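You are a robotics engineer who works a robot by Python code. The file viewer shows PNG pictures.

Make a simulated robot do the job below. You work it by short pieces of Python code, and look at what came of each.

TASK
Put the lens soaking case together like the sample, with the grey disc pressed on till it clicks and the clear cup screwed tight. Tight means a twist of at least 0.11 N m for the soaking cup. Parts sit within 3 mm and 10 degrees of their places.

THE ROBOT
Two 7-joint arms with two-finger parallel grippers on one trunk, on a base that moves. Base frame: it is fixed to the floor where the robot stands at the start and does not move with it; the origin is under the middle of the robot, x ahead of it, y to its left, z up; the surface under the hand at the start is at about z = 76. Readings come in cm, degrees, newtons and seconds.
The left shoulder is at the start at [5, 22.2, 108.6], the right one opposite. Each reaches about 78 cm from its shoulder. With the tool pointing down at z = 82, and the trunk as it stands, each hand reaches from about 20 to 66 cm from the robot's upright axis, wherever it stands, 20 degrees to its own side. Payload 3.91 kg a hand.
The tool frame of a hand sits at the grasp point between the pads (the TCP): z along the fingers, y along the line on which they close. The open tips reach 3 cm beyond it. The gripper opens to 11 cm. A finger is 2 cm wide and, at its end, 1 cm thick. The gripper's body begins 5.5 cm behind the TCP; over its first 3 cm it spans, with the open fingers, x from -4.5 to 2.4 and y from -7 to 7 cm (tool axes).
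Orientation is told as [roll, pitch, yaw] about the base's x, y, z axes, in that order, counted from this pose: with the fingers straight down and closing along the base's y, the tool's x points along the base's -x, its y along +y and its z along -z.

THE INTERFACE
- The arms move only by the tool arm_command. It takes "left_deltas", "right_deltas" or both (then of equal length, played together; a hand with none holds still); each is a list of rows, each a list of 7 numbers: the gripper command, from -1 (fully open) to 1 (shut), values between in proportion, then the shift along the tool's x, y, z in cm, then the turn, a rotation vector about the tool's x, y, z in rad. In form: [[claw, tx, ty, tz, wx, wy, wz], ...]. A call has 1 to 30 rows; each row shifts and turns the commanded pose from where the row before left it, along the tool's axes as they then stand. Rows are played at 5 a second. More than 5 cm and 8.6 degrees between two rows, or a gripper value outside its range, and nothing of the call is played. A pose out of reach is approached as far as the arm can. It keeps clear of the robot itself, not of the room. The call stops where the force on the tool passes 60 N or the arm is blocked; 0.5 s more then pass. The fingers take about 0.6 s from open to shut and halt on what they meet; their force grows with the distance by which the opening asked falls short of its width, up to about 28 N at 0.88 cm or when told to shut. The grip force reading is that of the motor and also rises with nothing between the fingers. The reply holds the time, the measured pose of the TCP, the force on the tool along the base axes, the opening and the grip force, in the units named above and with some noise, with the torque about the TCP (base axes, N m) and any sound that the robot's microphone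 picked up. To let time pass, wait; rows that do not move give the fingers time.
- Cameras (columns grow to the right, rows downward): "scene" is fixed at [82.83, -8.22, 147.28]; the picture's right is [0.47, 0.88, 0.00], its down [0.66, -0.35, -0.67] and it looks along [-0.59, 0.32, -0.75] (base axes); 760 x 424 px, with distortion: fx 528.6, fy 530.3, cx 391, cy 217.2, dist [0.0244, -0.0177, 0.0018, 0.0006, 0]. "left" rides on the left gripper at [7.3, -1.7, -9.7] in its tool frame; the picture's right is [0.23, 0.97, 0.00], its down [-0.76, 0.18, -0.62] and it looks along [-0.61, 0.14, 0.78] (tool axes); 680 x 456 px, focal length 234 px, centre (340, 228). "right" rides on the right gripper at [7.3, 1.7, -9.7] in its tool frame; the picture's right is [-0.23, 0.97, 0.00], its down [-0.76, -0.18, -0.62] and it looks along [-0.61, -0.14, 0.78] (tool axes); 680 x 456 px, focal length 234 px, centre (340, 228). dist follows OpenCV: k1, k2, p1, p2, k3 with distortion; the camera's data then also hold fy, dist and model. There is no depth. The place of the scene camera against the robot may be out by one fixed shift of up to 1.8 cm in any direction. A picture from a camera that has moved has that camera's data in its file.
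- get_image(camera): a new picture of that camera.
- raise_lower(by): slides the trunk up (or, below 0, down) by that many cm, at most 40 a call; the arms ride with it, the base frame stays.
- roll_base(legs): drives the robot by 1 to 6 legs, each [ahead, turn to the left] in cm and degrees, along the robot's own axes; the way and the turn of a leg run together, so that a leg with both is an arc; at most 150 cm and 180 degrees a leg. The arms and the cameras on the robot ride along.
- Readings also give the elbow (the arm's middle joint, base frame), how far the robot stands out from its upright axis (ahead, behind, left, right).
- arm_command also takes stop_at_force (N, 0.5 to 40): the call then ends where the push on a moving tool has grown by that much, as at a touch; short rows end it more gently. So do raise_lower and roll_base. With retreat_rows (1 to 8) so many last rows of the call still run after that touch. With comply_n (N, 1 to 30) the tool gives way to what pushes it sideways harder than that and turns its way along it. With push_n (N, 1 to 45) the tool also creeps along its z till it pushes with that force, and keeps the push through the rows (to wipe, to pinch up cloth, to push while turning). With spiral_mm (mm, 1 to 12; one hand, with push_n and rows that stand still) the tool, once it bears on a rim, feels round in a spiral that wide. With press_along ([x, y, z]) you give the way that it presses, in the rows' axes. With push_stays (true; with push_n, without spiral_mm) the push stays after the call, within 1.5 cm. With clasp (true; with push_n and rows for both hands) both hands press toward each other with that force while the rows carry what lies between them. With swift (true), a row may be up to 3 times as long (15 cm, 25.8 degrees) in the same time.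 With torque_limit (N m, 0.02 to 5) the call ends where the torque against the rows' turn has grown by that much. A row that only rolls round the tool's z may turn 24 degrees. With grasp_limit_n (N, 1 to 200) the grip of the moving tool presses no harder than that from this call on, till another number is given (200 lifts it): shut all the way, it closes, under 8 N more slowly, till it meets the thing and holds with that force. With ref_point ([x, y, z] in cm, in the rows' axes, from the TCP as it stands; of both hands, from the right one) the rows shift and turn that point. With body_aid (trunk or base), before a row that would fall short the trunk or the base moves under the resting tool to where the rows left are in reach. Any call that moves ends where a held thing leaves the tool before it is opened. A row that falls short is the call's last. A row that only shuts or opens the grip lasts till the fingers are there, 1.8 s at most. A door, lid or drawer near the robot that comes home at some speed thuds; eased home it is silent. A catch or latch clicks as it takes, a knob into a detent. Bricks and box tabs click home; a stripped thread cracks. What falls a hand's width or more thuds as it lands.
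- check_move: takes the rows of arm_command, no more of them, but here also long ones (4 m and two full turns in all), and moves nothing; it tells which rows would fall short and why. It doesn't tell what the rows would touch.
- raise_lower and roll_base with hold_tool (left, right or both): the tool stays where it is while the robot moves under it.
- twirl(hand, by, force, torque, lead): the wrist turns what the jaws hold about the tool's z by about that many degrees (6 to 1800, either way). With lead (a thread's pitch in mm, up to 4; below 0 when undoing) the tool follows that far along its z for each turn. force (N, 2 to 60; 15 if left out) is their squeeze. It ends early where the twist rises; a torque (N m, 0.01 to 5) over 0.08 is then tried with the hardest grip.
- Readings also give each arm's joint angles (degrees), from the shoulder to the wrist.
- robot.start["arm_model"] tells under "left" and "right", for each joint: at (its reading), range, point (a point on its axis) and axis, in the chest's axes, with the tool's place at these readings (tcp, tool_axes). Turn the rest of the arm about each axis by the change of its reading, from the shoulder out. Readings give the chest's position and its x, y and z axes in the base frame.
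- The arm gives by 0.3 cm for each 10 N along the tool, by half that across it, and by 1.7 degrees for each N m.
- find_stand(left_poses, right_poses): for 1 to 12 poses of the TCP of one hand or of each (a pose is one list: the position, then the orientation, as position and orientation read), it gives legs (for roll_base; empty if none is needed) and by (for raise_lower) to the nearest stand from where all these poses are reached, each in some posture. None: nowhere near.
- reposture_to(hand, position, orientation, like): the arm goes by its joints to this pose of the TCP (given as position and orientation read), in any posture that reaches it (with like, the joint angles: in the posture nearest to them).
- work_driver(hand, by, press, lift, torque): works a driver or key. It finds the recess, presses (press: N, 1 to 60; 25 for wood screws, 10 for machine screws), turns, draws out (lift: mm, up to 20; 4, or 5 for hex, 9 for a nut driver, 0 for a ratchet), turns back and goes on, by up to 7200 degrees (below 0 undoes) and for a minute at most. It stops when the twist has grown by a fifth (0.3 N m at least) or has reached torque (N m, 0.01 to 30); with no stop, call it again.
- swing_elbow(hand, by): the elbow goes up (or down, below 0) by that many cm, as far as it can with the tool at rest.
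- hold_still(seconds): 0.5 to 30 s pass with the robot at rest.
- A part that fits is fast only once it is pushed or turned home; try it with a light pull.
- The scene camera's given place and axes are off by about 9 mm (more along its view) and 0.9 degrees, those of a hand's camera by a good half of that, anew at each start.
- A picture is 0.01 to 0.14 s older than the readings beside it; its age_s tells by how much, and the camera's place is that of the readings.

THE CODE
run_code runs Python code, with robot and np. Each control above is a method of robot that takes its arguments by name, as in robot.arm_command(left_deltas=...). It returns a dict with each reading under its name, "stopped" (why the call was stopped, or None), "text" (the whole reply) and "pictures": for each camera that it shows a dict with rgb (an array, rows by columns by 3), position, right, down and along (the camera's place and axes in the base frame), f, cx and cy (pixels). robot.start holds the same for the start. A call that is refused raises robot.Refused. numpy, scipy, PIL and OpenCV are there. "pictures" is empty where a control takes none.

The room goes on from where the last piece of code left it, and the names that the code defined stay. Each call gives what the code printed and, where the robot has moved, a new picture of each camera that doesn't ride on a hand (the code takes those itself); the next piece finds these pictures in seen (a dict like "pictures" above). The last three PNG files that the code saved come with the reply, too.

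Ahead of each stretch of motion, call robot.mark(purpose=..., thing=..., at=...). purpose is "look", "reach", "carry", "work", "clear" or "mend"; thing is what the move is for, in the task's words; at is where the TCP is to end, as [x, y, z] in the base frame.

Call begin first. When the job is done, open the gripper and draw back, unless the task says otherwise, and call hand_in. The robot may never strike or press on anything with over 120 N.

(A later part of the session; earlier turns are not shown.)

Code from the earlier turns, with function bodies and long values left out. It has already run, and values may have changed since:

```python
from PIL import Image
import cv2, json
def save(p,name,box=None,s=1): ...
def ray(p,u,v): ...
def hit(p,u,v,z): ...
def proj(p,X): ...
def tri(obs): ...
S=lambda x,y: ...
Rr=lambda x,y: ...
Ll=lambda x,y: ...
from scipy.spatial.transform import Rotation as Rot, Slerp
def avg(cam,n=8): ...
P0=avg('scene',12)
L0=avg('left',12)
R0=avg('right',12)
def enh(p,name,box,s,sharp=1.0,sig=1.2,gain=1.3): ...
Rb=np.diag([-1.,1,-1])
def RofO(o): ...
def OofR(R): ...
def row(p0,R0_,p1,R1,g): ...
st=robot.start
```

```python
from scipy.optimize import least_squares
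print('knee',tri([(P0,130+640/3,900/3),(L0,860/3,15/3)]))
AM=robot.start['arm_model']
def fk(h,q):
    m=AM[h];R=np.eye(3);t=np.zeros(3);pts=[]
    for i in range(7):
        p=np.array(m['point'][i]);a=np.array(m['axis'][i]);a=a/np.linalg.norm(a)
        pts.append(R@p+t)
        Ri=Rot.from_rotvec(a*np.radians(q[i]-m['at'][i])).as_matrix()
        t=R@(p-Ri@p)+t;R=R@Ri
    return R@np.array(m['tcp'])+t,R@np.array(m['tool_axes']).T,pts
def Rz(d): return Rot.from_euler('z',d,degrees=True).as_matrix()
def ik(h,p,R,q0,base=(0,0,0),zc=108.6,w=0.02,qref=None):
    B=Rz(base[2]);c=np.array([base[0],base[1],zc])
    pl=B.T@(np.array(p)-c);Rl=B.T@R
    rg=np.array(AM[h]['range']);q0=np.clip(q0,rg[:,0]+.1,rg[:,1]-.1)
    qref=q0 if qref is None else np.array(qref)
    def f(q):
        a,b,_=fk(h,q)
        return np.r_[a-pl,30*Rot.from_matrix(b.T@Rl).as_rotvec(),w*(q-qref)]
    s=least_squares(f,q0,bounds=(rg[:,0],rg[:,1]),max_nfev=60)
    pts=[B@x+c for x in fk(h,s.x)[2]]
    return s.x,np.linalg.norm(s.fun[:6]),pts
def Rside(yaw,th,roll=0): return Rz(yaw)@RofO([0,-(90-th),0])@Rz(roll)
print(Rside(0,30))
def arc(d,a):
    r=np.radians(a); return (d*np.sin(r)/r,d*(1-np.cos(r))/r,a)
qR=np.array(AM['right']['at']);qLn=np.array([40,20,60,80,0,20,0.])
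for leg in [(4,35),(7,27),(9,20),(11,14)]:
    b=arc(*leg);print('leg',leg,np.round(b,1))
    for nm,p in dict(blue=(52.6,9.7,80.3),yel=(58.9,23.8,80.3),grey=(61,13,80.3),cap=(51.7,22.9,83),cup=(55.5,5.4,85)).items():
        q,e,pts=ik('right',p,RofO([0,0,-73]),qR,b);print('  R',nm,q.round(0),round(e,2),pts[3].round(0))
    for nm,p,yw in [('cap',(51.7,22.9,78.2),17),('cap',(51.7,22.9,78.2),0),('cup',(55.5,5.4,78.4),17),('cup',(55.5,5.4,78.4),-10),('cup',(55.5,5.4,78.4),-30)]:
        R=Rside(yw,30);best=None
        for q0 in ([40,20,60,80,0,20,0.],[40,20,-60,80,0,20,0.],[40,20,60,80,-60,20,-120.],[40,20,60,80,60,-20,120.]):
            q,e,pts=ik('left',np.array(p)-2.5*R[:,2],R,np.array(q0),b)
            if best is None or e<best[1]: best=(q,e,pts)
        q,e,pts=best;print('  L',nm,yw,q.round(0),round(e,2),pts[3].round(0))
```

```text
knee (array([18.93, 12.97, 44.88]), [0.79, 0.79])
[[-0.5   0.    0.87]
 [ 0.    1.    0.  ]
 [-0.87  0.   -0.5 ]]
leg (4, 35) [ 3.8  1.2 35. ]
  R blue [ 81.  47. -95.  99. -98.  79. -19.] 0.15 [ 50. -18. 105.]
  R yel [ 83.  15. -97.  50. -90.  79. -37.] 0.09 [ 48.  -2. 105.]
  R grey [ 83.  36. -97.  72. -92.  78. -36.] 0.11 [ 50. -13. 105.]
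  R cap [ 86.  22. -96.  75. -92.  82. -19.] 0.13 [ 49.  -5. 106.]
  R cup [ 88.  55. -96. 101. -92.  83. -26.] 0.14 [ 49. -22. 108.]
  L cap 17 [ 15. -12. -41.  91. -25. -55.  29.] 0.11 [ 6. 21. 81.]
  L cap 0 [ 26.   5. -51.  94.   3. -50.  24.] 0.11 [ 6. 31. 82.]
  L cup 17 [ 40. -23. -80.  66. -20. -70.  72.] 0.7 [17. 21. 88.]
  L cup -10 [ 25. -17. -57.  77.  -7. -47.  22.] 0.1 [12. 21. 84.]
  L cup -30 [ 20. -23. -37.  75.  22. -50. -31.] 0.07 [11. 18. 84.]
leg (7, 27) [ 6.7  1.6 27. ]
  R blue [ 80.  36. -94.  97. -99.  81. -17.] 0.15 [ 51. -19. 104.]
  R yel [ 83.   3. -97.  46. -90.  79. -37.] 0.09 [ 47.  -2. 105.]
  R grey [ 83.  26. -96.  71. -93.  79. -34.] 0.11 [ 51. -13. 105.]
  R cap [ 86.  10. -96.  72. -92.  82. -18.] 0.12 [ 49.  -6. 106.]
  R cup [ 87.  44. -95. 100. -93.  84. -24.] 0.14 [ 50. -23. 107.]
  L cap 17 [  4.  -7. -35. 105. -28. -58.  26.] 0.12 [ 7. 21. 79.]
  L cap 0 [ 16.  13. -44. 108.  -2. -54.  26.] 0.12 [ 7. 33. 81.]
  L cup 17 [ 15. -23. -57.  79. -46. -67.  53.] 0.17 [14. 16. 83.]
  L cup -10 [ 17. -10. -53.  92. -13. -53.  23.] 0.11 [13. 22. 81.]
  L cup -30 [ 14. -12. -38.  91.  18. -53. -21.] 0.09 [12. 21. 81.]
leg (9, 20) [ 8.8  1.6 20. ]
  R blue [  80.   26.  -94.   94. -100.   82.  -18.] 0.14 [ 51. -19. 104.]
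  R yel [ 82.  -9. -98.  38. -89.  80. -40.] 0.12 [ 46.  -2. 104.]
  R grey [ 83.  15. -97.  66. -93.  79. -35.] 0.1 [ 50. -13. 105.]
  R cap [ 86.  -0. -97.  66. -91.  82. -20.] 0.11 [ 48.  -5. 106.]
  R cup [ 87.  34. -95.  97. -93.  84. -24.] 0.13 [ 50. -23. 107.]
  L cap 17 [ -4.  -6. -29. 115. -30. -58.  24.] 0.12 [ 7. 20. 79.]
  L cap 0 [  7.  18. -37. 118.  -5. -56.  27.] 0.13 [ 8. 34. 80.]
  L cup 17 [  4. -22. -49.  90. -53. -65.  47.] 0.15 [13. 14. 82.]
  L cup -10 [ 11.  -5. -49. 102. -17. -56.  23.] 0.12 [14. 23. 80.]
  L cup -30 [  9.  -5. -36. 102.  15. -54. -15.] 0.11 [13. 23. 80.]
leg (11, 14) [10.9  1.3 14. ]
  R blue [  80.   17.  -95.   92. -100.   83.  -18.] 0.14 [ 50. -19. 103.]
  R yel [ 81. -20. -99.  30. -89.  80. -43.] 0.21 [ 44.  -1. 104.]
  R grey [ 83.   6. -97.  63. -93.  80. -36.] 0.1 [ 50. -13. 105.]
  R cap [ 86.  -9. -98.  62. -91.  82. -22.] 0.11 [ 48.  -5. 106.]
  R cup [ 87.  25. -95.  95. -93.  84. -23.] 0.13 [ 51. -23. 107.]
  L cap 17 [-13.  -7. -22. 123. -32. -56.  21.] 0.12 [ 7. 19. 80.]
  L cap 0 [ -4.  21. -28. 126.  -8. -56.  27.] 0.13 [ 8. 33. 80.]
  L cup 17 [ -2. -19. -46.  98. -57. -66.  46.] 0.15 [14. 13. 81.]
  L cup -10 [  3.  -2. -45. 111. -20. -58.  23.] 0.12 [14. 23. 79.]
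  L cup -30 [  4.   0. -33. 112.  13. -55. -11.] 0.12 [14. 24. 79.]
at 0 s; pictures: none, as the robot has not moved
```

```python
n_=np.array([.955,.296,0]);l_=np.array([.296,-.955,0]);WC=np.array([33.0,35.6,0])
def TD(p): p=np.array(p,float);return np.array([(p-WC)@n_,(p-WC)@l_,p[2]])
# sink top corner at wall
o,d=ray(L0,1140/2,205/2);t=-((o-WC)@n_)/(d@n_);print('sink at wall',o+t*d,TD(o+t*d))
o,d=ray(L0,1200/2,215/2);t=-((o-WC)@n_)/(d@n_);print('sink top at wall',o+t*d,TD(o+t*d))
print('sink front',TD(hit(P0,130+830/3,90/3,84)))
HP=np.array([[x,y,z] for x in(-2.4,2.4) for y in(-7,7) for z in(-5.5,-10)]+[[0,y,3] for y in(-6.5,6.5)]+[[-4.5,0,-5.5],[-4.5,0,-10],[10,0,-10]])
def wall_d(p):
    a=TD(p);dx=max(0,-a[0]);dy=max(0,a[1]);return np.hypot(dx,dy) if (dx>0 or dy>0) else -min(a[0],-a[1])
def sink_d(p):
    a=TD(p);return np.hypot(max(0,a[1]+27),max(0,a[2]-86))
def show(q0,q1,b,h='left'):
    B=Rz(b[2]);c=np.array([b[0],b[1],108.6])
    for s in np.linspace(0,1,9):
        q=q0+(q1-q0)*s;p,R,pts=fk(h,q);p=B@p+c;R=B@R;pts=[B@x+c for x in pts]
        hp=p+HP@R.T
        print(round(s,2),p.round(0),'hand-wall %.1f'%min(map(wall_d,hp)),'minz %.0f'%hp[:,2].min(),'elbow',pts[3].round(0),'el wall %.0f sink %.0f'%(wall_d(pts[3]),sink_d(pts[3])),'wrist wall %.0f'%wall_d(pts[5]))
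qL=np.array(AM['left']['at'])
b=arc(7,27)
for tp,yw in [((36,20,87),5),((32,12,87),0)]:
  for seed in ([16,13,-44,108,-2,-54,26],[30,40,-70,115,30,-54,0]):
    q,e,pts=ik('left',tp,Rside(yw,30),np.array(seed,float),b);print(tp,q,e);show(qL,q,b)
```

```text
sink at wall [20.91 74.61 66.  ] [ -0.   -40.84  66.  ]
sink top at wall [20.44 76.12 71.25] [  0.   -42.42  71.25]
sink front [-43.21 -27.88  84.  ]
(36, 20, 87) [  0.33  15.85 -48.18 142.3  -17.63 -77.4   27.79] 0.059277139302848655
0.0 [ 20.  40. 110.] hand-wall 6.4 minz 107 elbow [ -8.  46. 127.] el wall 36 sink 41 wrist wall 11
0.12 [ 25.  38. 106.] hand-wall 2.3 minz 101 elbow [ -9.  49. 120.] el wall 37 sink 34 wrist wall 11
0.25 [ 29.  36. 105.] hand-wall -1.2 minz 99 elbow [-10.  51. 113.] el wall 37 sink 27 wrist wall 11
0.38 [ 33.  36. 104.] hand-wall -2.8 minz 101 elbow [-11.  51. 106.] el wall 37 sink 20 wrist wall 11
0.5 [ 36.  37. 102.] hand-wall -3.6 minz 97 elbow [-10.  49.  98.] el wall 37 sink 12 wrist wall 12
0.62 [38. 37. 99.] hand-wall -2.5 minz 90 elbow [-8. 46. 92.] el wall 36 sink 7 wrist wall 12
0.75 [39. 34. 94.] hand-wall -0.2 minz 86 elbow [-6. 42. 86.] el wall 36 sink 9 wrist wall 14
0.88 [38. 28. 89.] hand-wall 1.4 minz 84 elbow [-4. 37. 82.] el wall 35 sink 15 wrist wall 17
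1.0 [36. 20. 87.] hand-wall 9.0 minz 83 elbow [-1. 30. 80.] el wall 34 sink 22 wrist wall 22
(36, 20, 87) [  9.16  22.48 -55.04 142.35 -16.14 -80.62  38.27] 0.10389423302090771
0.0 [ 20.  40. 110.] hand-wall 6.4 minz 107 elbow [ -8.  46. 127.] el wall 36 sink 41 wrist wall 11
0.12 [ 25.  38. 106.] hand-wall 2.2 minz 101 elbow [-10.  49. 121.] el wall 37 sink 35 wrist wall 11
0.25 [ 29.  37. 105.] hand-wall -1.3 minz 100 elbow [-11.  51. 114.] el wall 37 sink 28 wrist wall 11
0.38 [ 33.  36. 104.] hand-wall -2.9 minz 101 elbow [-11.  51. 107.] el wall 37 sink 21 wrist wall 11
0.5 [ 36.  37. 103.] hand-wall -3.9 minz 97 elbow [-10.  50. 100.] el wall 36 sink 14 wrist wall 11
0.62 [38. 37. 99.] hand-wall -2.9 minz 91 elbow [-8. 48. 94.] el wall 35 sink 8 wrist wall 12
0.75 [39. 34. 95.] hand-wall -1.1 minz 87 elbow [-5. 45. 88.] el wall 34 sink 7 wrist wall 13
0.88 [39. 28. 90.] hand-wall 1.1 minz 84 elbow [-2. 40. 84.] el wall 32 sink 12 wrist wall 16
1.0 [36. 20. 87.] hand-wall 8.9 minz 83 elbow [ 2. 35. 81.] el wall 30 sink 18 wrist wall 22
(32, 12, 87) [ -6.94  10.55 -64.18 143.43 -33.6  -78.36  27.04] 0.09126800886076222
0.0 [ 20.  40. 110.] hand-wall 6.4 minz 107 elbow [ -8.  46. 127.] el wall 36 sink 41 wrist wall 11
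0.12 [ 25.  39. 105.] hand-wall 2.1 minz 99 elbow [ -9.  49. 120.] el wall 36 sink 34 wrist wall 10
0.25 [ 29.  37. 101.] hand-wall -1.2 minz 95 elbow [-10.  51. 112.] el wall 37 sink 26 wrist wall 10
0.38 [32. 35. 98.] hand-wall -2.1 minz 95 elbow [-11.  51. 104.] el wall 37 sink 18 wrist wall 11
0.5 [35. 34. 95.] hand-wall -2.0 minz 90 elbow [-10.  49.  97.] el wall 38 sink 11 wrist wall 13
0.62 [36. 31. 92.] hand-wall 0.6 minz 84 elbow [-9. 45. 90.] el wall 38 sink 7 wrist wall 15
0.75 [36. 27. 89.] hand-wall 5.1 minz 82 elbow [-8. 39. 85.] el wall 38 sink 11 wrist wall 18
0.88 [35. 20. 87.] hand-wall 9.6 minz 82 elbow [-6. 33. 81.] el wall 38 sink 18 wrist wall 24
1.0 [32. 12. 87.] hand-wall 17.2 minz 83 elbow [-3. 26. 79.] el wall 37 sink 26 wrist wall 29
(32, 12, 87) [  2.66  14.53 -69.97 143.51 -31.74 -84.04  35.77] 0.13680094107392896
0.0 [ 20.  40. 110.] hand-wall 6.4 minz 107 elbow [ -8.  46. 127.] el wall 36 sink 41 wrist wall 11
0.12 [ 25.  39. 105.] hand-wall 1.9 minz 99 elbow [ -9.  49. 120.] el wall 37 sink 34 wrist wall 10
0.25 [ 29.  37. 102.] hand-wall -1.4 minz 96 elbow [-10.  51. 113.] el wall 37 sink 27 wrist wall 10
0.38 [33. 36. 99.] hand-wall -2.4 minz 96 elbow [-11.  51. 105.] el wall 37 sink 19 wrist wall 11
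0.5 [36. 34. 97.] hand-wall -2.7 minz 91 elbow [-10.  49.  98.] el wall 37 sink 12 wrist wall 12
0.62 [37. 32. 93.] hand-wall -0.3 minz 85 elbow [-8. 46. 91.] el wall 36 sink 7 wrist wall 14
0.75 [37. 27. 90.] hand-wall 4.1 minz 83 elbow [-6. 42. 86.] el wall 35 sink 10 wrist wall 17
0.88 [36. 20. 87.] hand-wall 9.1 minz 82 elbow [-3. 36. 82.] el wall 34 sink 16 wrist wall 23
1.0 [32. 12. 87.] hand-wall 17.1 minz 83 elbow [ 0. 30. 79.] el wall 33 sink 23 wrist wall 29
at 0 s; pictures: none, as the robot has not moved
```

```python
from scipy.optimize import minimize
b=arc(5.5,30);B=Rz(b[2]);c=np.array([b[0],b[1],108.6])
Rg=Rside(3,30);pg=np.array([42,22,84.])
def cost(q1):
    J=0
    for s in np.linspace(.1,1,8):
        q=qL+(q1-qL)*s;p,R,pts=fk('left',q);hp0=p+HP@R.T;p=B@p+c;R=B@R;pts=[B@x+c for x in pts]
        hp=p+HP@R.T
        J+=3*max(0,6.5-min(map(wall_d,hp)))**2+3*max(0,11-sink_d(pts[3]))**2+3*max(0,84-hp[:,2].min())**2+3*max(0,18-hp0[:,0].min())**2
    J+=np.linalg.norm(p-pg)+8*np.linalg.norm(Rot.from_matrix(R.T@Rg).as_rotvec())+max(0,q1[1]-45)**2+max(0,q1[3]-138)**2
    return J
s=minimize(cost,np.array([15,40,-70,135,0,-30,0.]),method='Powell',options=dict(maxfev=900))
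q1=s.x;print(q1,s.fun);show(qL,q1,b)
p,R,_=fk('left',q1);print(p,OofR(R),B@p+c,OofR(B@R),B@R)
for nm,p in dict(blue=(52.6,9.7,80.3),yel=(58.9,23.8,80.3),grey=(61,13,80.3),cap=(51.7,22.9,83),cup=(55.5,5.4,85)).items():
    q,e,pts=ik('right',p,RofO([0,0,-73]),qR,b);print('  R',nm,q.round(0),round(e,2),pts[3].round(0))
for nm,p,yw in [('cap',(51.7,22.9,78.2),17),('cap',(51.7,22.9,78.2),0),('cup',(55.5,5.4,78.4),10),('cup',(55.5,5.4,78.4),-10)]:
    R=Rside(yw,30)
    q,e,pts=ik('left',np.array(p)-2.5*R[:,2],R,q1,b);print('  L',nm,yw,q.round(0),round(e,2),pts[3].round(0))
```

```text
[-26.13  32.44 -36.35 131.09  40.5   49.15 -93.28] 56.619000594242735
0.0 [ 17.  40. 110.] hand-wall 9.7 minz 107 elbow [-11.  45. 127.] el wall 40 sink 41 wrist wall 14
0.12 [ 16.  37. 106.] hand-wall 9.1 minz 101 elbow [-13.  48. 121.] el wall 40 sink 35 wrist wall 13
0.25 [ 16.  34. 103.] hand-wall 8.4 minz 98 elbow [-14.  50. 115.] el wall 40 sink 29 wrist wall 13
0.38 [ 17.  31. 103.] hand-wall 8.1 minz 98 elbow [-15.  50. 109.] el wall 41 sink 23 wrist wall 14
0.5 [ 18.  30. 103.] hand-wall 8.5 minz 96 elbow [-16.  49. 103.] el wall 43 sink 17 wrist wall 16
0.62 [ 19.  30. 102.] hand-wall 8.7 minz 93 elbow [-17.  46.  97.] el wall 44 sink 11 wrist wall 18
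0.75 [ 21.  30. 101.] hand-wall 7.6 minz 89 elbow [-17.  42.  92.] el wall 46 sink 8 wrist wall 21
0.88 [22. 29. 98.] hand-wall 8.3 minz 86 elbow [-18.  37.  88.] el wall 48 sink 11 wrist wall 23
1.0 [24. 27. 95.] hand-wall 11.6 minz 84 elbow [-18.  31.  85.] el wall 50 sink 16 wrist wall 26
[ 29.12  12.78 -13.16] [ 138.65  -31.07 -134.5 ] [24.08 27.04 95.44] [ 138.65  -31.07 -104.5 ] [[ 0.21 -0.64  0.74]
 [ 0.83  0.52  0.21]
 [-0.52  0.57  0.64]]
  R blue [ 81.  40. -95.  97. -99.  80. -19.] 0.15 [ 50. -19. 104.]
  R yel [ 83.   7. -97.  46. -89.  79. -38.] 0.09 [ 47.  -2. 105.]
  R grey [ 83.  29. -96.  70. -92.  79. -36.] 0.11 [ 50. -13. 105.]
  R cap [ 86.  14. -96.  72. -92.  82. -19.] 0.12 [ 49.  -5. 106.]
  R cup [ 88.  48. -95.  99. -93.  83. -25.] 0.14 [ 50. -23. 107.]
  L cap 17 [  14.   -2.  -45.   99.  155.   61. -143.] 0.21 [ 7. 25. 80.]
  L cap 0 [  1. -23. -15. 102.  -0. -52. -25.] 0.23 [ 7. 14. 81.]
  L cup 10 [  16.  -23.  -56.   78.  141.   59. -135.] 0.24 [12. 16. 83.]
  L cup -10 [  8. -23. -41.  86. -13. -47.   1.] 0.36 [10. 15. 82.]
at 0 s; pictures: none, as the robot has not moved
```

```python
def fkv(h,Q):
    m=AM[h];N=len(Q);R=np.tile(np.eye(3),(N,1,1));t=np.zeros((N,3));pts=[]
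    for i in range(7):
        p=np.array(m['point'][i]);a=np.array(m['axis'][i]);a=a/np.linalg.norm(a)
        pts.append(R@p+t)
        Ri=Rot.from_rotvec(np.radians(Q[:,i]-m['at'][i])[:,None]*a).as_matrix()
        t=np.einsum('nij,nj->ni',R,p-Ri@p)+t;R=R@Ri
    return R@np.array(m['tcp'])+t,R@np.array(m['tool_axes']).T,pts
def wallv(P):
    a=(P-WC)@n_;bb=(P-WC)@l_
    return np.hypot(np.maximum(0,-a),np.maximum(0,bb))-np.maximum(0,np.minimum(a,-bb))
def sinkv(P): return np.hypot(np.maximum(0,(P-WC)@l_+27),np.maximum(0,P[...,2]-86))
def costv(Q,q0):
    J=np.zeros(len(Q))
    for s in np.linspace(.1,1,10):
        p,R,pts=fkv('left',q0+(Q-q0)*s);hp0=p[:,None]+np.einsum('nij,kj->nki',R,HP);hp=hp0@B.T+c
        J+=3*np.maximum(0,6.5-wallv(hp).min(1))**2+3*np.maximum(0,10-sinkv(pts[3]@B.T+c))**2+3*np.maximum(0,83-hp[...,2].min(1))**2+3*np.maximum(0,17-hp0[...,0].min(1))**2
    return J+np.linalg.norm(p@B.T+c-pg,axis=1)+8*Rot.from_matrix(Rg.T@B@R).magnitude()
lo=np.array([-40,0,-120,90,-90,-100,-60]);hi=np.array([70,55,0,140,70,-15,100])
rng=np.random.default_rng(0);mu=(lo+hi)/2;C=np.diag(((hi-lo)/3)**2)
for it in range(18):
    Q=np.clip(rng.multivariate_normal(mu,C,1500),lo,hi);J=costv(Q,qL);E=Q[np.argsort(J)[:80]];mu=E.mean(0);C=1.5*np.cov(E.T)+1e-3*np.eye(7)
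q1=E[0];print(q1,J.min());show(qL,q1,b)
p,R,_=fk('left',q1);print(p,OofR(R),B@p+c,OofR(B@R),B@R)
```

```text
[ 69.65  53.91 -21.68 140.    69.98 -26.53  22.01] 59.59634658091272
0.0 [ 17.  40. 110.] hand-wall 9.7 minz 107 elbow [-11.  45. 127.] el wall 40 sink 41 wrist wall 14
0.12 [ 19.  35. 112.] hand-wall 8.8 minz 106 elbow [-15.  46. 123.] el wall 42 sink 37 wrist wall 17
0.25 [ 21.  31. 117.] hand-wall 8.2 minz 111 elbow [-16.  47. 118.] el wall 44 sink 32 wrist wall 19
0.38 [ 21.  29. 124.] hand-wall 7.4 minz 119 elbow [-16.  48. 114.] el wall 43 sink 28 wrist wall 20
0.5 [ 21.  30. 130.] hand-wall 6.6 minz 123 elbow [-15.  50. 110.] el wall 42 sink 24 wrist wall 20
0.62 [ 21.  31. 134.] hand-wall 6.7 minz 123 elbow [-12.  51. 106.] el wall 39 sink 20 wrist wall 20
0.75 [ 23.  32. 135.] hand-wall 7.7 minz 123 elbow [ -8.  52. 104.] el wall 34 sink 18 wrist wall 19
0.88 [ 25.  29. 134.] hand-wall 6.1 minz 123 elbow [ -3.  52. 103.] el wall 30 sink 17 wrist wall 19
1.0 [ 27.  24. 131.] hand-wall 6.5 minz 119 elbow [  2.  52. 104.] el wall 25 sink 18 wrist wall 19
[29.63  8.45 22.61] [139.2  -58.41 156.77] [ 26.69  23.54 131.21] [ 139.2   -58.41 -173.23] [[ 0.52  0.46  0.72]
 [ 0.06  0.82 -0.57]
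 [-0.85  0.34  0.4 ]]
at 0 s; pictures: none, as the robot has not moved
```

```python
bF=arc(5.5,30);BF=Rz(30);cF=np.array([bF[0],bF[1],108.6])
def search(bb,clear,seed=0):
    B=Rz(bb[2]);c=np.array([bb[0],bb[1],108.6])
    def cv(Q):
        J=np.zeros(len(Q))
        for s in np.linspace(.05,1,14):
            p,R,pts=fkv('left',qL+(Q-qL)*s);hp0=p[:,None]+np.einsum('nij,kj->nki',R,HP);hp=hp0@B.T+c
            J+=3*np.maximum(0,clear(s)-wallv(hp).min(1))**2+3*np.maximum(0,9-sinkv(pts[3]@B.T+c))**2+3*np.maximum(0,83-hp[...,2].min(1))**2+3*np.maximum(0,15-hp0[...,0].min(1))**2
        return J+np.linalg.norm(p@BF.T+cF-pg,axis=1)+10*Rot.from_matrix(Rg.T@BF@R).magnitude()
    rng=np.random.default_rng(seed);mu=np.array([0,15,-60,130,-20,-60,25.]);C=np.diag(((hi-lo)/6)**2)
    for it in range(18):
        Q=np.clip(rng.multivariate_normal(mu,C,1200),lo,hi);J=cv(Q);E=Q[np.argsort(J)[:80]];mu=E.mean(0);C=1.5*np.cov(E.T)+1e-3*np.eye(7)
    q1=E[0];print(q1,J.min());show(qL,q1,bb)
    p,R,_=fk('left',q1);print(p,OofR(R),'final',BF@p+cF,'\n',BF@R);return q1
qa=search((0,0,0),lambda s:min(6,1.3+14*s))
qb=search(bF,lambda s:4.5)
```

```text
[ 20.7   27.31 -54.36 137.24  -1.98 -75.58  40.65] 6.908798083875933
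0.0 [ 29.  28. 110.] hand-wall 1.5 minz 107 elbow [  7.  46. 127.] el wall 22 sink 42 wrist wall 9
0.12 [ 32.  24. 108.] hand-wall 2.8 minz 102 elbow [  7.  49. 121.] el wall 21 sink 36 wrist wall 4
0.25 [ 36.  21. 107.] hand-wall 4.6 minz 102 elbow [  7.  51. 115.] el wall 21 sink 29 wrist wall 2
0.38 [ 40.  20. 108.] hand-wall 6.0 minz 104 elbow [  7.  52. 108.] el wall 20 sink 22 wrist wall 2
0.5 [ 44.  20. 106.] hand-wall 6.5 minz 100 elbow [  8.  51. 102.] el wall 19 sink 16 wrist wall 3
0.62 [ 46.  19. 103.] hand-wall 6.1 minz 94 elbow [10. 49. 96.] el wall 18 sink 12 wrist wall 7
0.75 [47. 15. 97.] hand-wall 9.9 minz 90 elbow [12. 45. 90.] el wall 18 sink 13 wrist wall 13
0.88 [44. 10. 91.] hand-wall 16.7 minz 86 elbow [14. 40. 86.] el wall 17 sink 17 wrist wall 20
1.0 [38.  3. 87.] hand-wall 22.3 minz 84 elbow [16. 34. 84.] el wall 17 sink 23 wrist wall 27
[ 38.29   2.58 -21.12] [ -0.51 -59.88 -26.98] final [37.12 22.78 87.48] 
 [[-0.5  -0.05  0.86]
 [-0.03  1.    0.04]
 [-0.86 -0.   -0.5 ]]
[-26.02   4.   -47.48 139.59  -7.51 -16.36 -23.33] 32.68415595816227
0.0 [ 17.  40. 110.] hand-wall 9.7 minz 107 elbow [-11.  45. 127.] el wall 40 sink 41 wrist wall 14
0.12 [ 19.  38. 104.] hand-wall 7.1 minz 99 elbow [-13.  48. 119.] el wall 40 sink 33 wrist wall 13
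0.25 [ 21.  35. 100.] hand-wall 5.1 minz 95 elbow [-14.  50. 111.] el wall 41 sink 25 wrist wall 14
0.38 [23. 32. 97.] hand-wall 3.9 minz 94 elbow [-15.  49. 103.] el wall 42 sink 17 wrist wall 15
0.5 [26. 29. 95.] hand-wall 4.6 minz 90 elbow [-16.  46.  96.] el wall 44 sink 10 wrist wall 17
0.62 [28. 26. 94.] hand-wall 5.8 minz 85 elbow [-16.  40.  89.] el wall 45 sink 8 wrist wall 20
0.75 [30. 22. 93.] hand-wall 8.8 minz 83 elbow [-15.  34.  84.] el wall 47 sink 15 wrist wall 22
0.88 [31. 17. 93.] hand-wall 12.8 minz 84 elbow [-14.  26.  82.] el wall 48 sink 22 wrist wall 25
1.0 [32. 11. 97.] hand-wall 17.1 minz 85 elbow [-12.  18.  81.] el wall 48 sink 31 wrist wall 29
[ 28.31  -5.37 -12.07] [ 130.77  -72.5  -169.19] final [32.46 10.91 96.53] 
 [[ 0.23  0.12  0.97]
 [ 0.2   0.97 -0.17]
 [-0.95  0.23  0.2 ]]
at 0 s; pictures: none, as the robot has not moved
```

```python
def pathcost(Q0,Q1,B,c):
    J=0;L=0;pp=None
    for s in np.linspace(0,1,10):
        p,R,pts=fkv('left',Q0+(Q1-Q0)*s);hp0=p[:,None]+np.einsum('nij,kj->nki',R,HP);hp=hp0@B.T+c
        J=J+3*np.maximum(0,7-wallv(hp).min(1))**2+3*np.maximum(0,11.5-wallv(pts[5]@B.T+c))**2+3*np.maximum(0,9-sinkv(pts[3]@B.T+c))**2+3*np.maximum(0,83-hp[...,2].min(1))**2+3*np.maximum(0,13-hp0[...,0].min(1))**2
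        if pp is not None: L=L+np.linalg.norm(p-pp,axis=1)
        pp=p
    return J+L+0.03*np.abs(Q1-Q0).sum(1)
def via(qe,B,c):
    lo=np.array([-50,-10,-130,90,-130,-100,-160]);hi=np.array([110,140,40,140,100,105,120])
    best=None
    for seed,m0 in enumerate([[30,40,-80,130,-50,50,-60.],[0,20,-70,125,-30,0,-30.]]):
        rng=np.random.default_rng(seed);mu=np.array(m0);C=np.diag(((hi-lo)/7)**2)
        for it in range(16):
            Q=np.clip(rng.multivariate_normal(mu,C,1000),lo,hi);J=pathcost(np.tile(qL,(len(Q),1)),Q,B,c)+pathcost(Q,np.tile(qe,(len(Q),1)),B,c);E=Q[np.argsort(J)[:70]];mu=E.mean(0);C=1.5*np.cov(E.T)+1e-3*np.eye(7)
        if best is None or J.min()<best[0]: best=(J.min(),E[0])
    return best
qe,e,_=ik('left',(38,20,86),Rside(8,30),np.array([15,15,-55,130,-10,-70,35.]),bF);print(qe,e)
J,qm=via(qe,BF,cF);print(J,qm);show(qL,qm,bF);show(qm,qe,bF);print(BF@fk('left',qm)[1])
```

```text
[ 12.29  14.9  -54.61 132.58 -16.18 -78.19  36.53] 0.01578847867436044
68.34603332080312 [ -33.88   12.69  -27.55  140.    -33.18    1.02 -144.76]
0.0 [ 17.  40. 110.] hand-wall 9.7 minz 107 elbow [-11.  45. 127.] el wall 40 sink 41 wrist wall 14
0.12 [ 19.  39. 104.] hand-wall 8.6 minz 99 elbow [-13.  48. 120.] el wall 40 sink 34 wrist wall 13
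0.25 [ 20.  37. 100.] hand-wall 7.7 minz 93 elbow [-14.  50. 113.] el wall 41 sink 27 wrist wall 14
0.38 [22. 33. 96.] hand-wall 7.1 minz 89 elbow [-15.  49. 105.] el wall 42 sink 19 wrist wall 15
0.5 [24. 30. 94.] hand-wall 7.0 minz 88 elbow [-17.  47.  98.] el wall 44 sink 12 wrist wall 17
0.62 [25. 27. 93.] hand-wall 7.3 minz 86 elbow [-18.  42.  92.] el wall 46 sink 8 wrist wall 20
0.75 [27. 25. 93.] hand-wall 6.9 minz 85 elbow [-18.  36.  87.] el wall 49 sink 12 wrist wall 22
0.88 [28. 23. 93.] hand-wall 6.9 minz 86 elbow [-18.  28.  84.] el wall 51 sink 19 wrist wall 24
1.0 [30. 22. 94.] hand-wall 7.4 minz 87 elbow [-17.  21.  83.] el wall 52 sink 26 wrist wall 26
0.0 [30. 22. 94.] hand-wall 7.4 minz 87 elbow [-17.  21.  83.] el wall 52 sink 26 wrist wall 26
0.12 [32. 22. 93.] hand-wall 8.4 minz 85 elbow [-15.  22.  82.] el wall 50 sink 26 wrist wall 25
0.25 [33. 22. 92.] hand-wall 9.7 minz 84 elbow [-13.  23.  81.] el wall 47 sink 25 wrist wall 24
0.38 [35. 21. 91.] hand-wall 9.9 minz 84 elbow [-10.  25.  80.] el wall 45 sink 25 wrist wall 23
0.5 [36. 21. 90.] hand-wall 9.2 minz 83 elbow [-8. 26. 80.] el wall 42 sink 24 wrist wall 22
0.62 [37. 20. 89.] hand-wall 9.9 minz 83 elbow [-5. 28. 79.] el wall 39 sink 23 wrist wall 22
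0.75 [38. 20. 88.] hand-wall 9.0 minz 83 elbow [-3. 29. 79.] el wall 36 sink 22 wrist wall 21
0.88 [38. 20. 87.] hand-wall 8.9 minz 82 elbow [-1. 31. 80.] el wall 34 sink 22 wrist wall 21
1.0 [38. 20. 86.] hand-wall 9.2 minz 82 elbow [ 2. 32. 80.] el wall 31 sink 21 wrist wall 21
[[-0.26 -0.01  0.96]
 [ 0.13 -0.99  0.02]
 [ 0.96  0.13  0.26]]
at 0 s; pictures: none, as the robot has not moved
```

```python
for ang in (30,33):
  bF=(5*np.cos(np.radians(ang)),5*np.sin(np.radians(ang)),ang)
  qe,e,_=ik('left',(38,19,86),Rside(8,30),np.array([20,20,-65,130,-10,-70,35.]),bF);print(qe,e)
  show(qL,qe,(0,0,ang))
print(robot.find_stand(right_poses=[[52.6,9.7,80.3,0,0,-73],[58.9,23.8,80.3,0,0,-73],[61,13,80.3,0,0,-73],[55.5,5.4,85,0,0,0]],
   left_poses=[list(np.array(p)-2.5*Rside(y,30)[:,2])+list(OofR(Rside(y,30))) for p,y in [((51.7,22.9,78.2),8),((55.5,5.4,78.4),0)]]))
```

```text
[ 17.65  13.45 -60.85 129.77 -17.68 -81.1   42.09] 0.022915789892184093
0.0 [ 12.  39. 110.] hand-wall 15.1 minz 107 elbow [-17.  43. 127.] el wall 45 sink 41 wrist wall 20
0.12 [ 16.  38. 107.] hand-wall 10.2 minz 101 elbow [-19.  46. 120.] el wall 47 sink 34 wrist wall 20
0.25 [ 21.  38. 106.] hand-wall 3.6 minz 100 elbow [-20.  48. 113.] el wall 47 sink 27 wrist wall 19
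0.38 [ 26.  39. 105.] hand-wall -1.0 minz 101 elbow [-20.  49. 105.] el wall 46 sink 19 wrist wall 19
0.5 [ 29.  41. 103.] hand-wall -3.8 minz 96 elbow [-18.  47.  98.] el wall 45 sink 12 wrist wall 18
0.62 [32. 40. 98.] hand-wall -4.8 minz 89 elbow [-14.  45.  92.] el wall 43 sink 7 wrist wall 17
0.75 [35. 35. 92.] hand-wall -1.6 minz 85 elbow [-10.  41.  86.] el wall 40 sink 9 wrist wall 17
0.88 [35. 27. 88.] hand-wall 3.6 minz 82 elbow [-6. 37. 83.] el wall 37 sink 15 wrist wall 20
1.0 [34. 17. 86.] hand-wall 12.5 minz 82 elbow [-1. 31. 81.] el wall 34 sink 21 wrist wall 26
[ 18.94  11.04 -62.31 127.44 -16.61 -80.01  41.02] 0.02351381730522035
0.0 [ 10.  39. 110.] hand-wall 17.0 minz 107 elbow [-19.  42. 127.] el wall 48 sink 41 wrist wall 21
0.12 [ 14.  39. 107.] hand-wall 11.6 minz 101 elbow [-22.  45. 120.] el wall 49 sink 34 wrist wall 22
0.25 [ 19.  40. 106.] hand-wall 5.1 minz 101 elbow [-23.  47. 113.] el wall 50 sink 27 wrist wall 22
0.38 [ 24.  41. 105.] hand-wall 0.5 minz 101 elbow [-22.  47. 105.] el wall 49 sink 19 wrist wall 21
0.5 [ 28.  43. 102.] hand-wall -2.4 minz 95 elbow [-20.  46.  98.] el wall 47 sink 12 wrist wall 20
0.62 [31. 41. 97.] hand-wall -3.8 minz 89 elbow [-16.  44.  91.] el wall 45 sink 7 wrist wall 19
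0.75 [34. 36. 92.] hand-wall -3.2 minz 85 elbow [-12.  40.  86.] el wall 41 sink 9 wrist wall 18
0.88 [35. 27. 88.] hand-wall 3.0 minz 82 elbow [-7. 36. 83.] el wall 38 sink 15 wrist wall 20
1.0 [34. 16. 86.] hand-wall 12.8 minz 82 elbow [-1. 30. 81.] el wall 34 sink 22 wrist wall 27
{'stopped': None, 'text': 'legs: [[0.0, 45.0], [10.61, 0.0], [0.0, -15.0]]\nby: -10.0', 'legs': [[0.0, 45.0], [10.61, 0.0], [0.0, -15.0]], 'by': -10.0, 'pictures': {}}
at 0 s; pictures: scene
```

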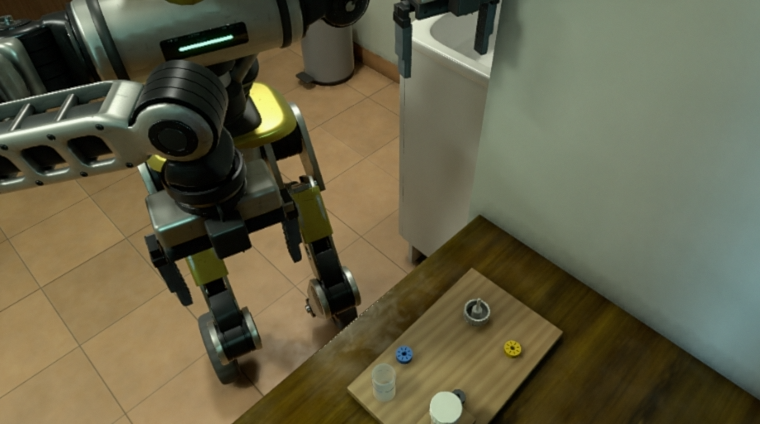

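```python
robot.mark(purpose='reach',thing='blue basket',at=[48,18.5,103])
r=robot.roll_base(legs=[[0.5,10],[5,20]]);print(r['text'])
cur=r
R1=avg('right',10);L1=avg('left',6);P1=avg('scene',6)
enh(R1,'r.png',(0,0,680,456),2,0.3,1.2,1.4)
enh(L1,'l.png',(0,0,680,456),2,0.8,1.2,1.4)
```

```text
time: 2.5
left_position: [16.87, 40.47, 110.23]
left_orientation: [0.0, 0.0, 30.1]
left_wrist_force: [0.1, -0.3, -0.2]
left_moment: [0.02, -0.02, 0.03]
left_gripper_width: 10.99
left_finger_force: 0.0
left_joint angles: [-1.4, 125.5, 30.8, 120.7, -45.5, 92.5, -137.8]
left_elbow: [-11.4, 45.32, 126.47]
right_position: [48.18, 18.53, 102.94]
right_orientation: [0.1, 0.0, 30.1]
right_wrist_force: [-0.6, -0.1, -0.2]
right_moment: [-0.01, -0.01, 0.0]
right_gripper_width: 11.02
right_finger_force: 0.0
right_joint angles: [105.1, 22.9, -85.4, 86.8, -76.5, 101.0, -114.2]
right_elbow: [49.07, -9.83, 115.99]
trunk travel left (down, up): [-32.8, 15.5]
robot x, y, heading: [5.11, 2.01, 30.2]
stands out: [50.0, 29.3, 53.3, 38.2]
chest position: [5.22, 1.81, 108.59]
chest axes: [[0.8652, 0.5015, 0.0], [-0.5015, 0.8652, -0.0001], [0.0, 0.0001, 1.0]]
at 2 s; pictures: scene, r.png, l.png
```

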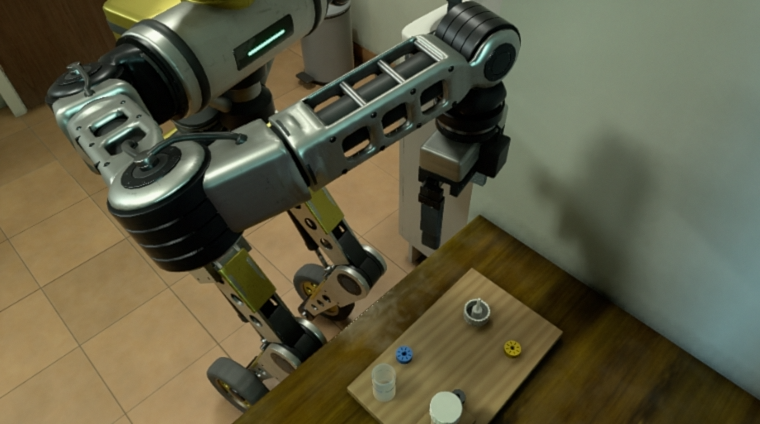

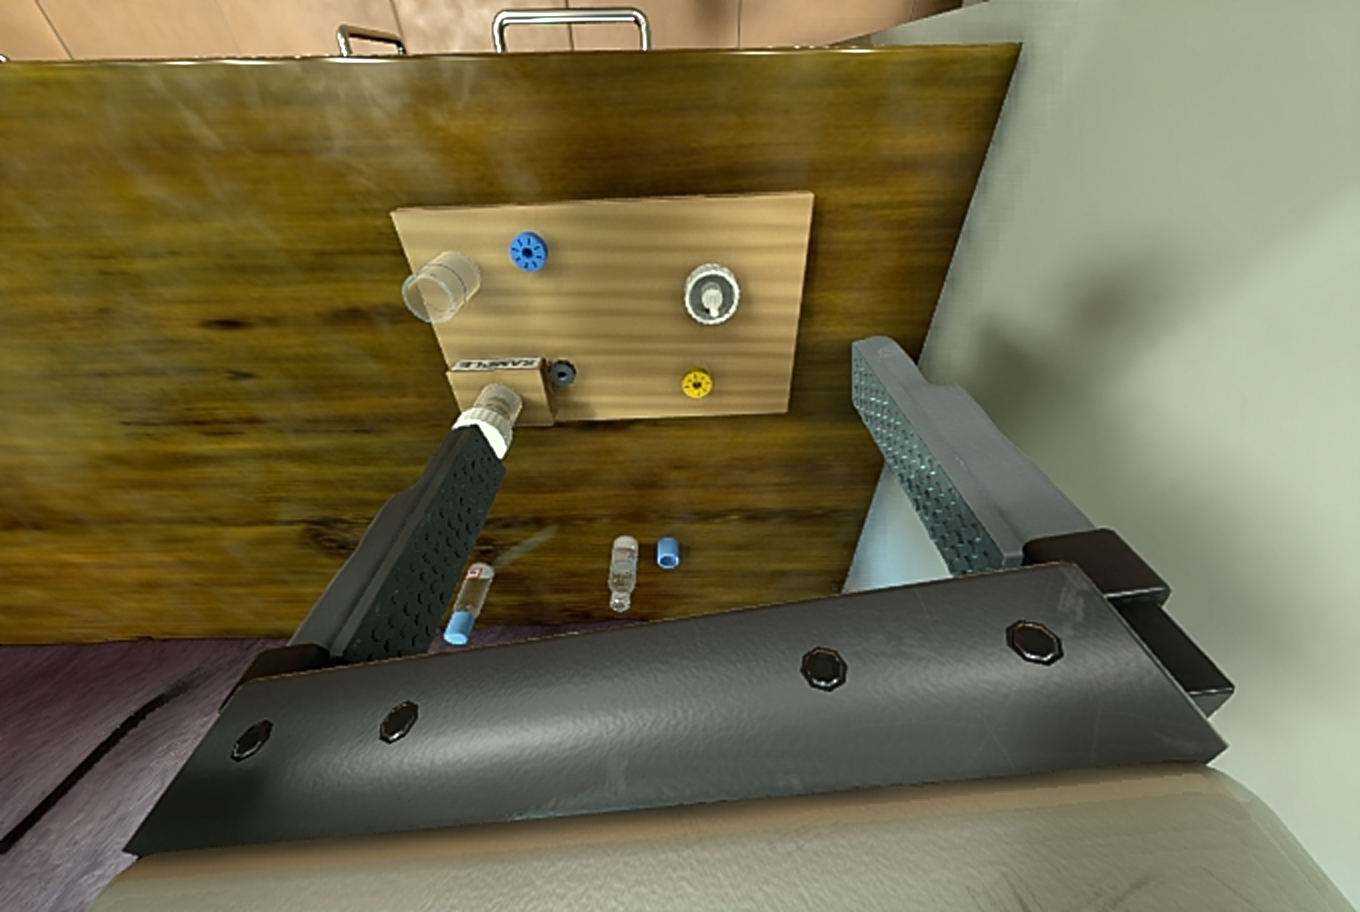

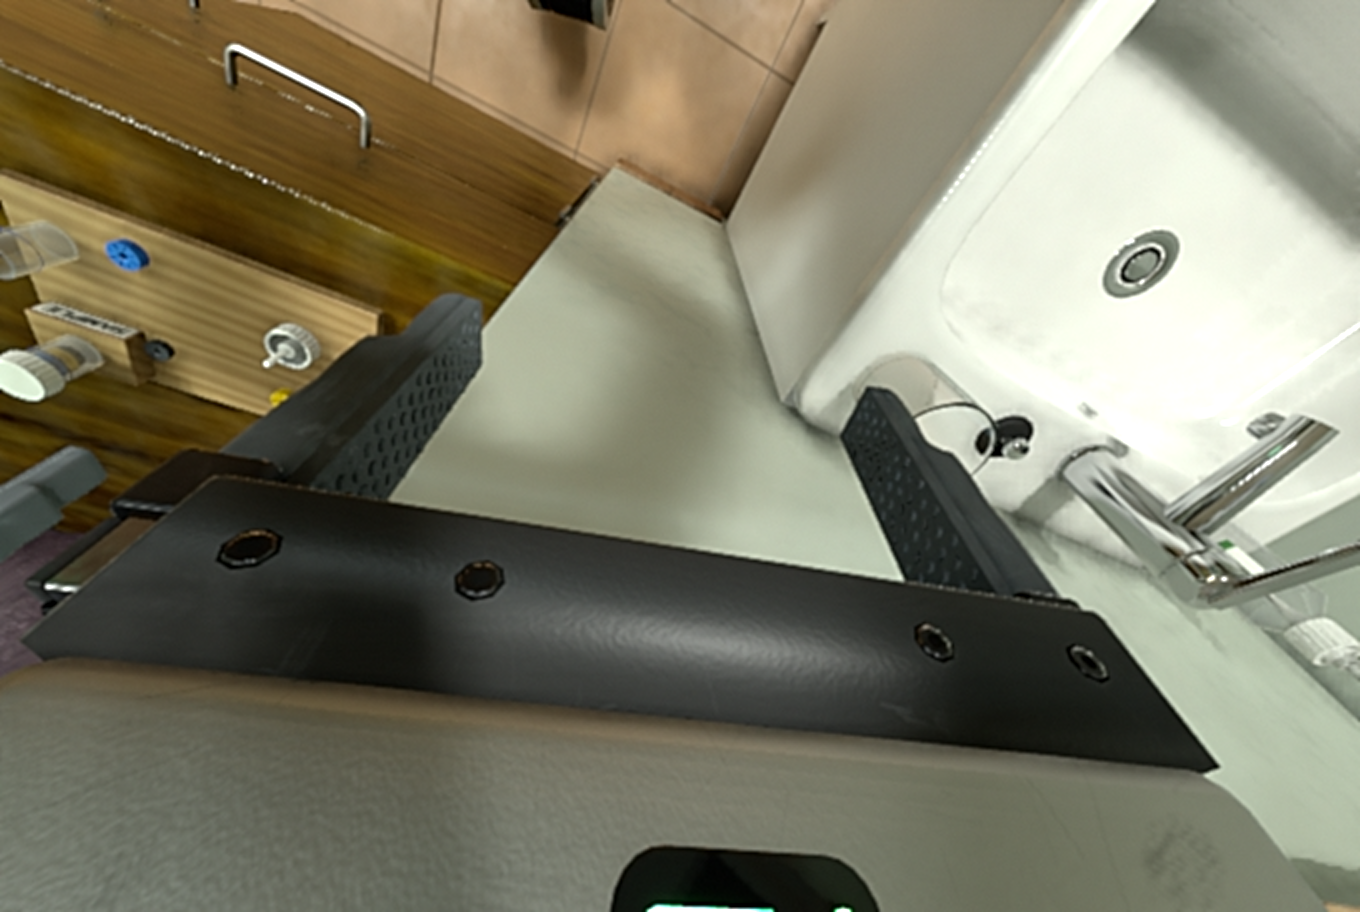

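```python
enh(R1,'r.png',(185,90,315,240),8,0.2,1.2,1.3)
enh(R1,'r2.png',(310,85,420,215),8,0.2,1.2,1.3)
enh(L1,'l.png',(0,100,100,210),11,1.0,1.2,1.4)
R1_=lambda x,y:(R1,x/2,y/2);L1_=lambda x,y:(L1,x/2,y/2)
print('corner',tri([Rr(1252,37),R1_(813,193)]),tri([Ll(641,346),L1_(378,316)]))
print('corner2',tri([Rr(1228,292),R1_(787,412)]))
print('corner3',tri([Rr(789,298),R1_(390,212)]))
print('yellow',tri([Rr(1114,312),R1_(697,384)]))
print('blue',tri([Rr(924,272),R1_(527,253)]))
print('grey',tri([Rr(959,367),R1_(562,374)]),tri([Ll(494,464),L1_(156,354)]))
print('stem',tri([Rr(1177,223),R1_(714,312)]))
print('wall',hit(R1,1021/2,43/2,76),'edge',hit(R1,0,61/2,76))
print('sink',tri([Ll(1135,207),L1_(785,403)]),TD(tri([Ll(1135,207),L1_(785,403)])[0]),TD(tri([Ll(848,131),L1_(725,221)])[0]))
```

```text
corner (array([43.92, 26.62, 77.21]), [0.12, 0.12]) (array([41.83, 26.76, 79.18]), [0.02, 0.02])
corner2 (array([60.31, 32.4 , 77.19]), [0.28, 0.28])
corner3 (array([52.93, -0.33, 77.87]), [0.36, 0.36])
yellow (array([59.32, 23.46, 78.38]), [0.26, 0.26])
blue (array([52.69,  8.96, 78.92]), [0.23, 0.23])
grey (array([61.44, 12.55, 78.62]), [0.31, 0.31]) (array([59.22, 13.28, 79.79]), [0.04, 0.04])
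stem (array([51.74, 22.05, 82.23]), [0.21, 0.21])
wall [33.46 35.14 76.  ] edge [ 51.98 -23.13  76.  ]
sink (array([21.36, 57.56, 84.39]), [0.26, 0.26]) [ -4.62 -24.42  84.39] [ -4.47 -24.46  14.24]
at 2 s; pictures: r.png, r2.png, l.png
```

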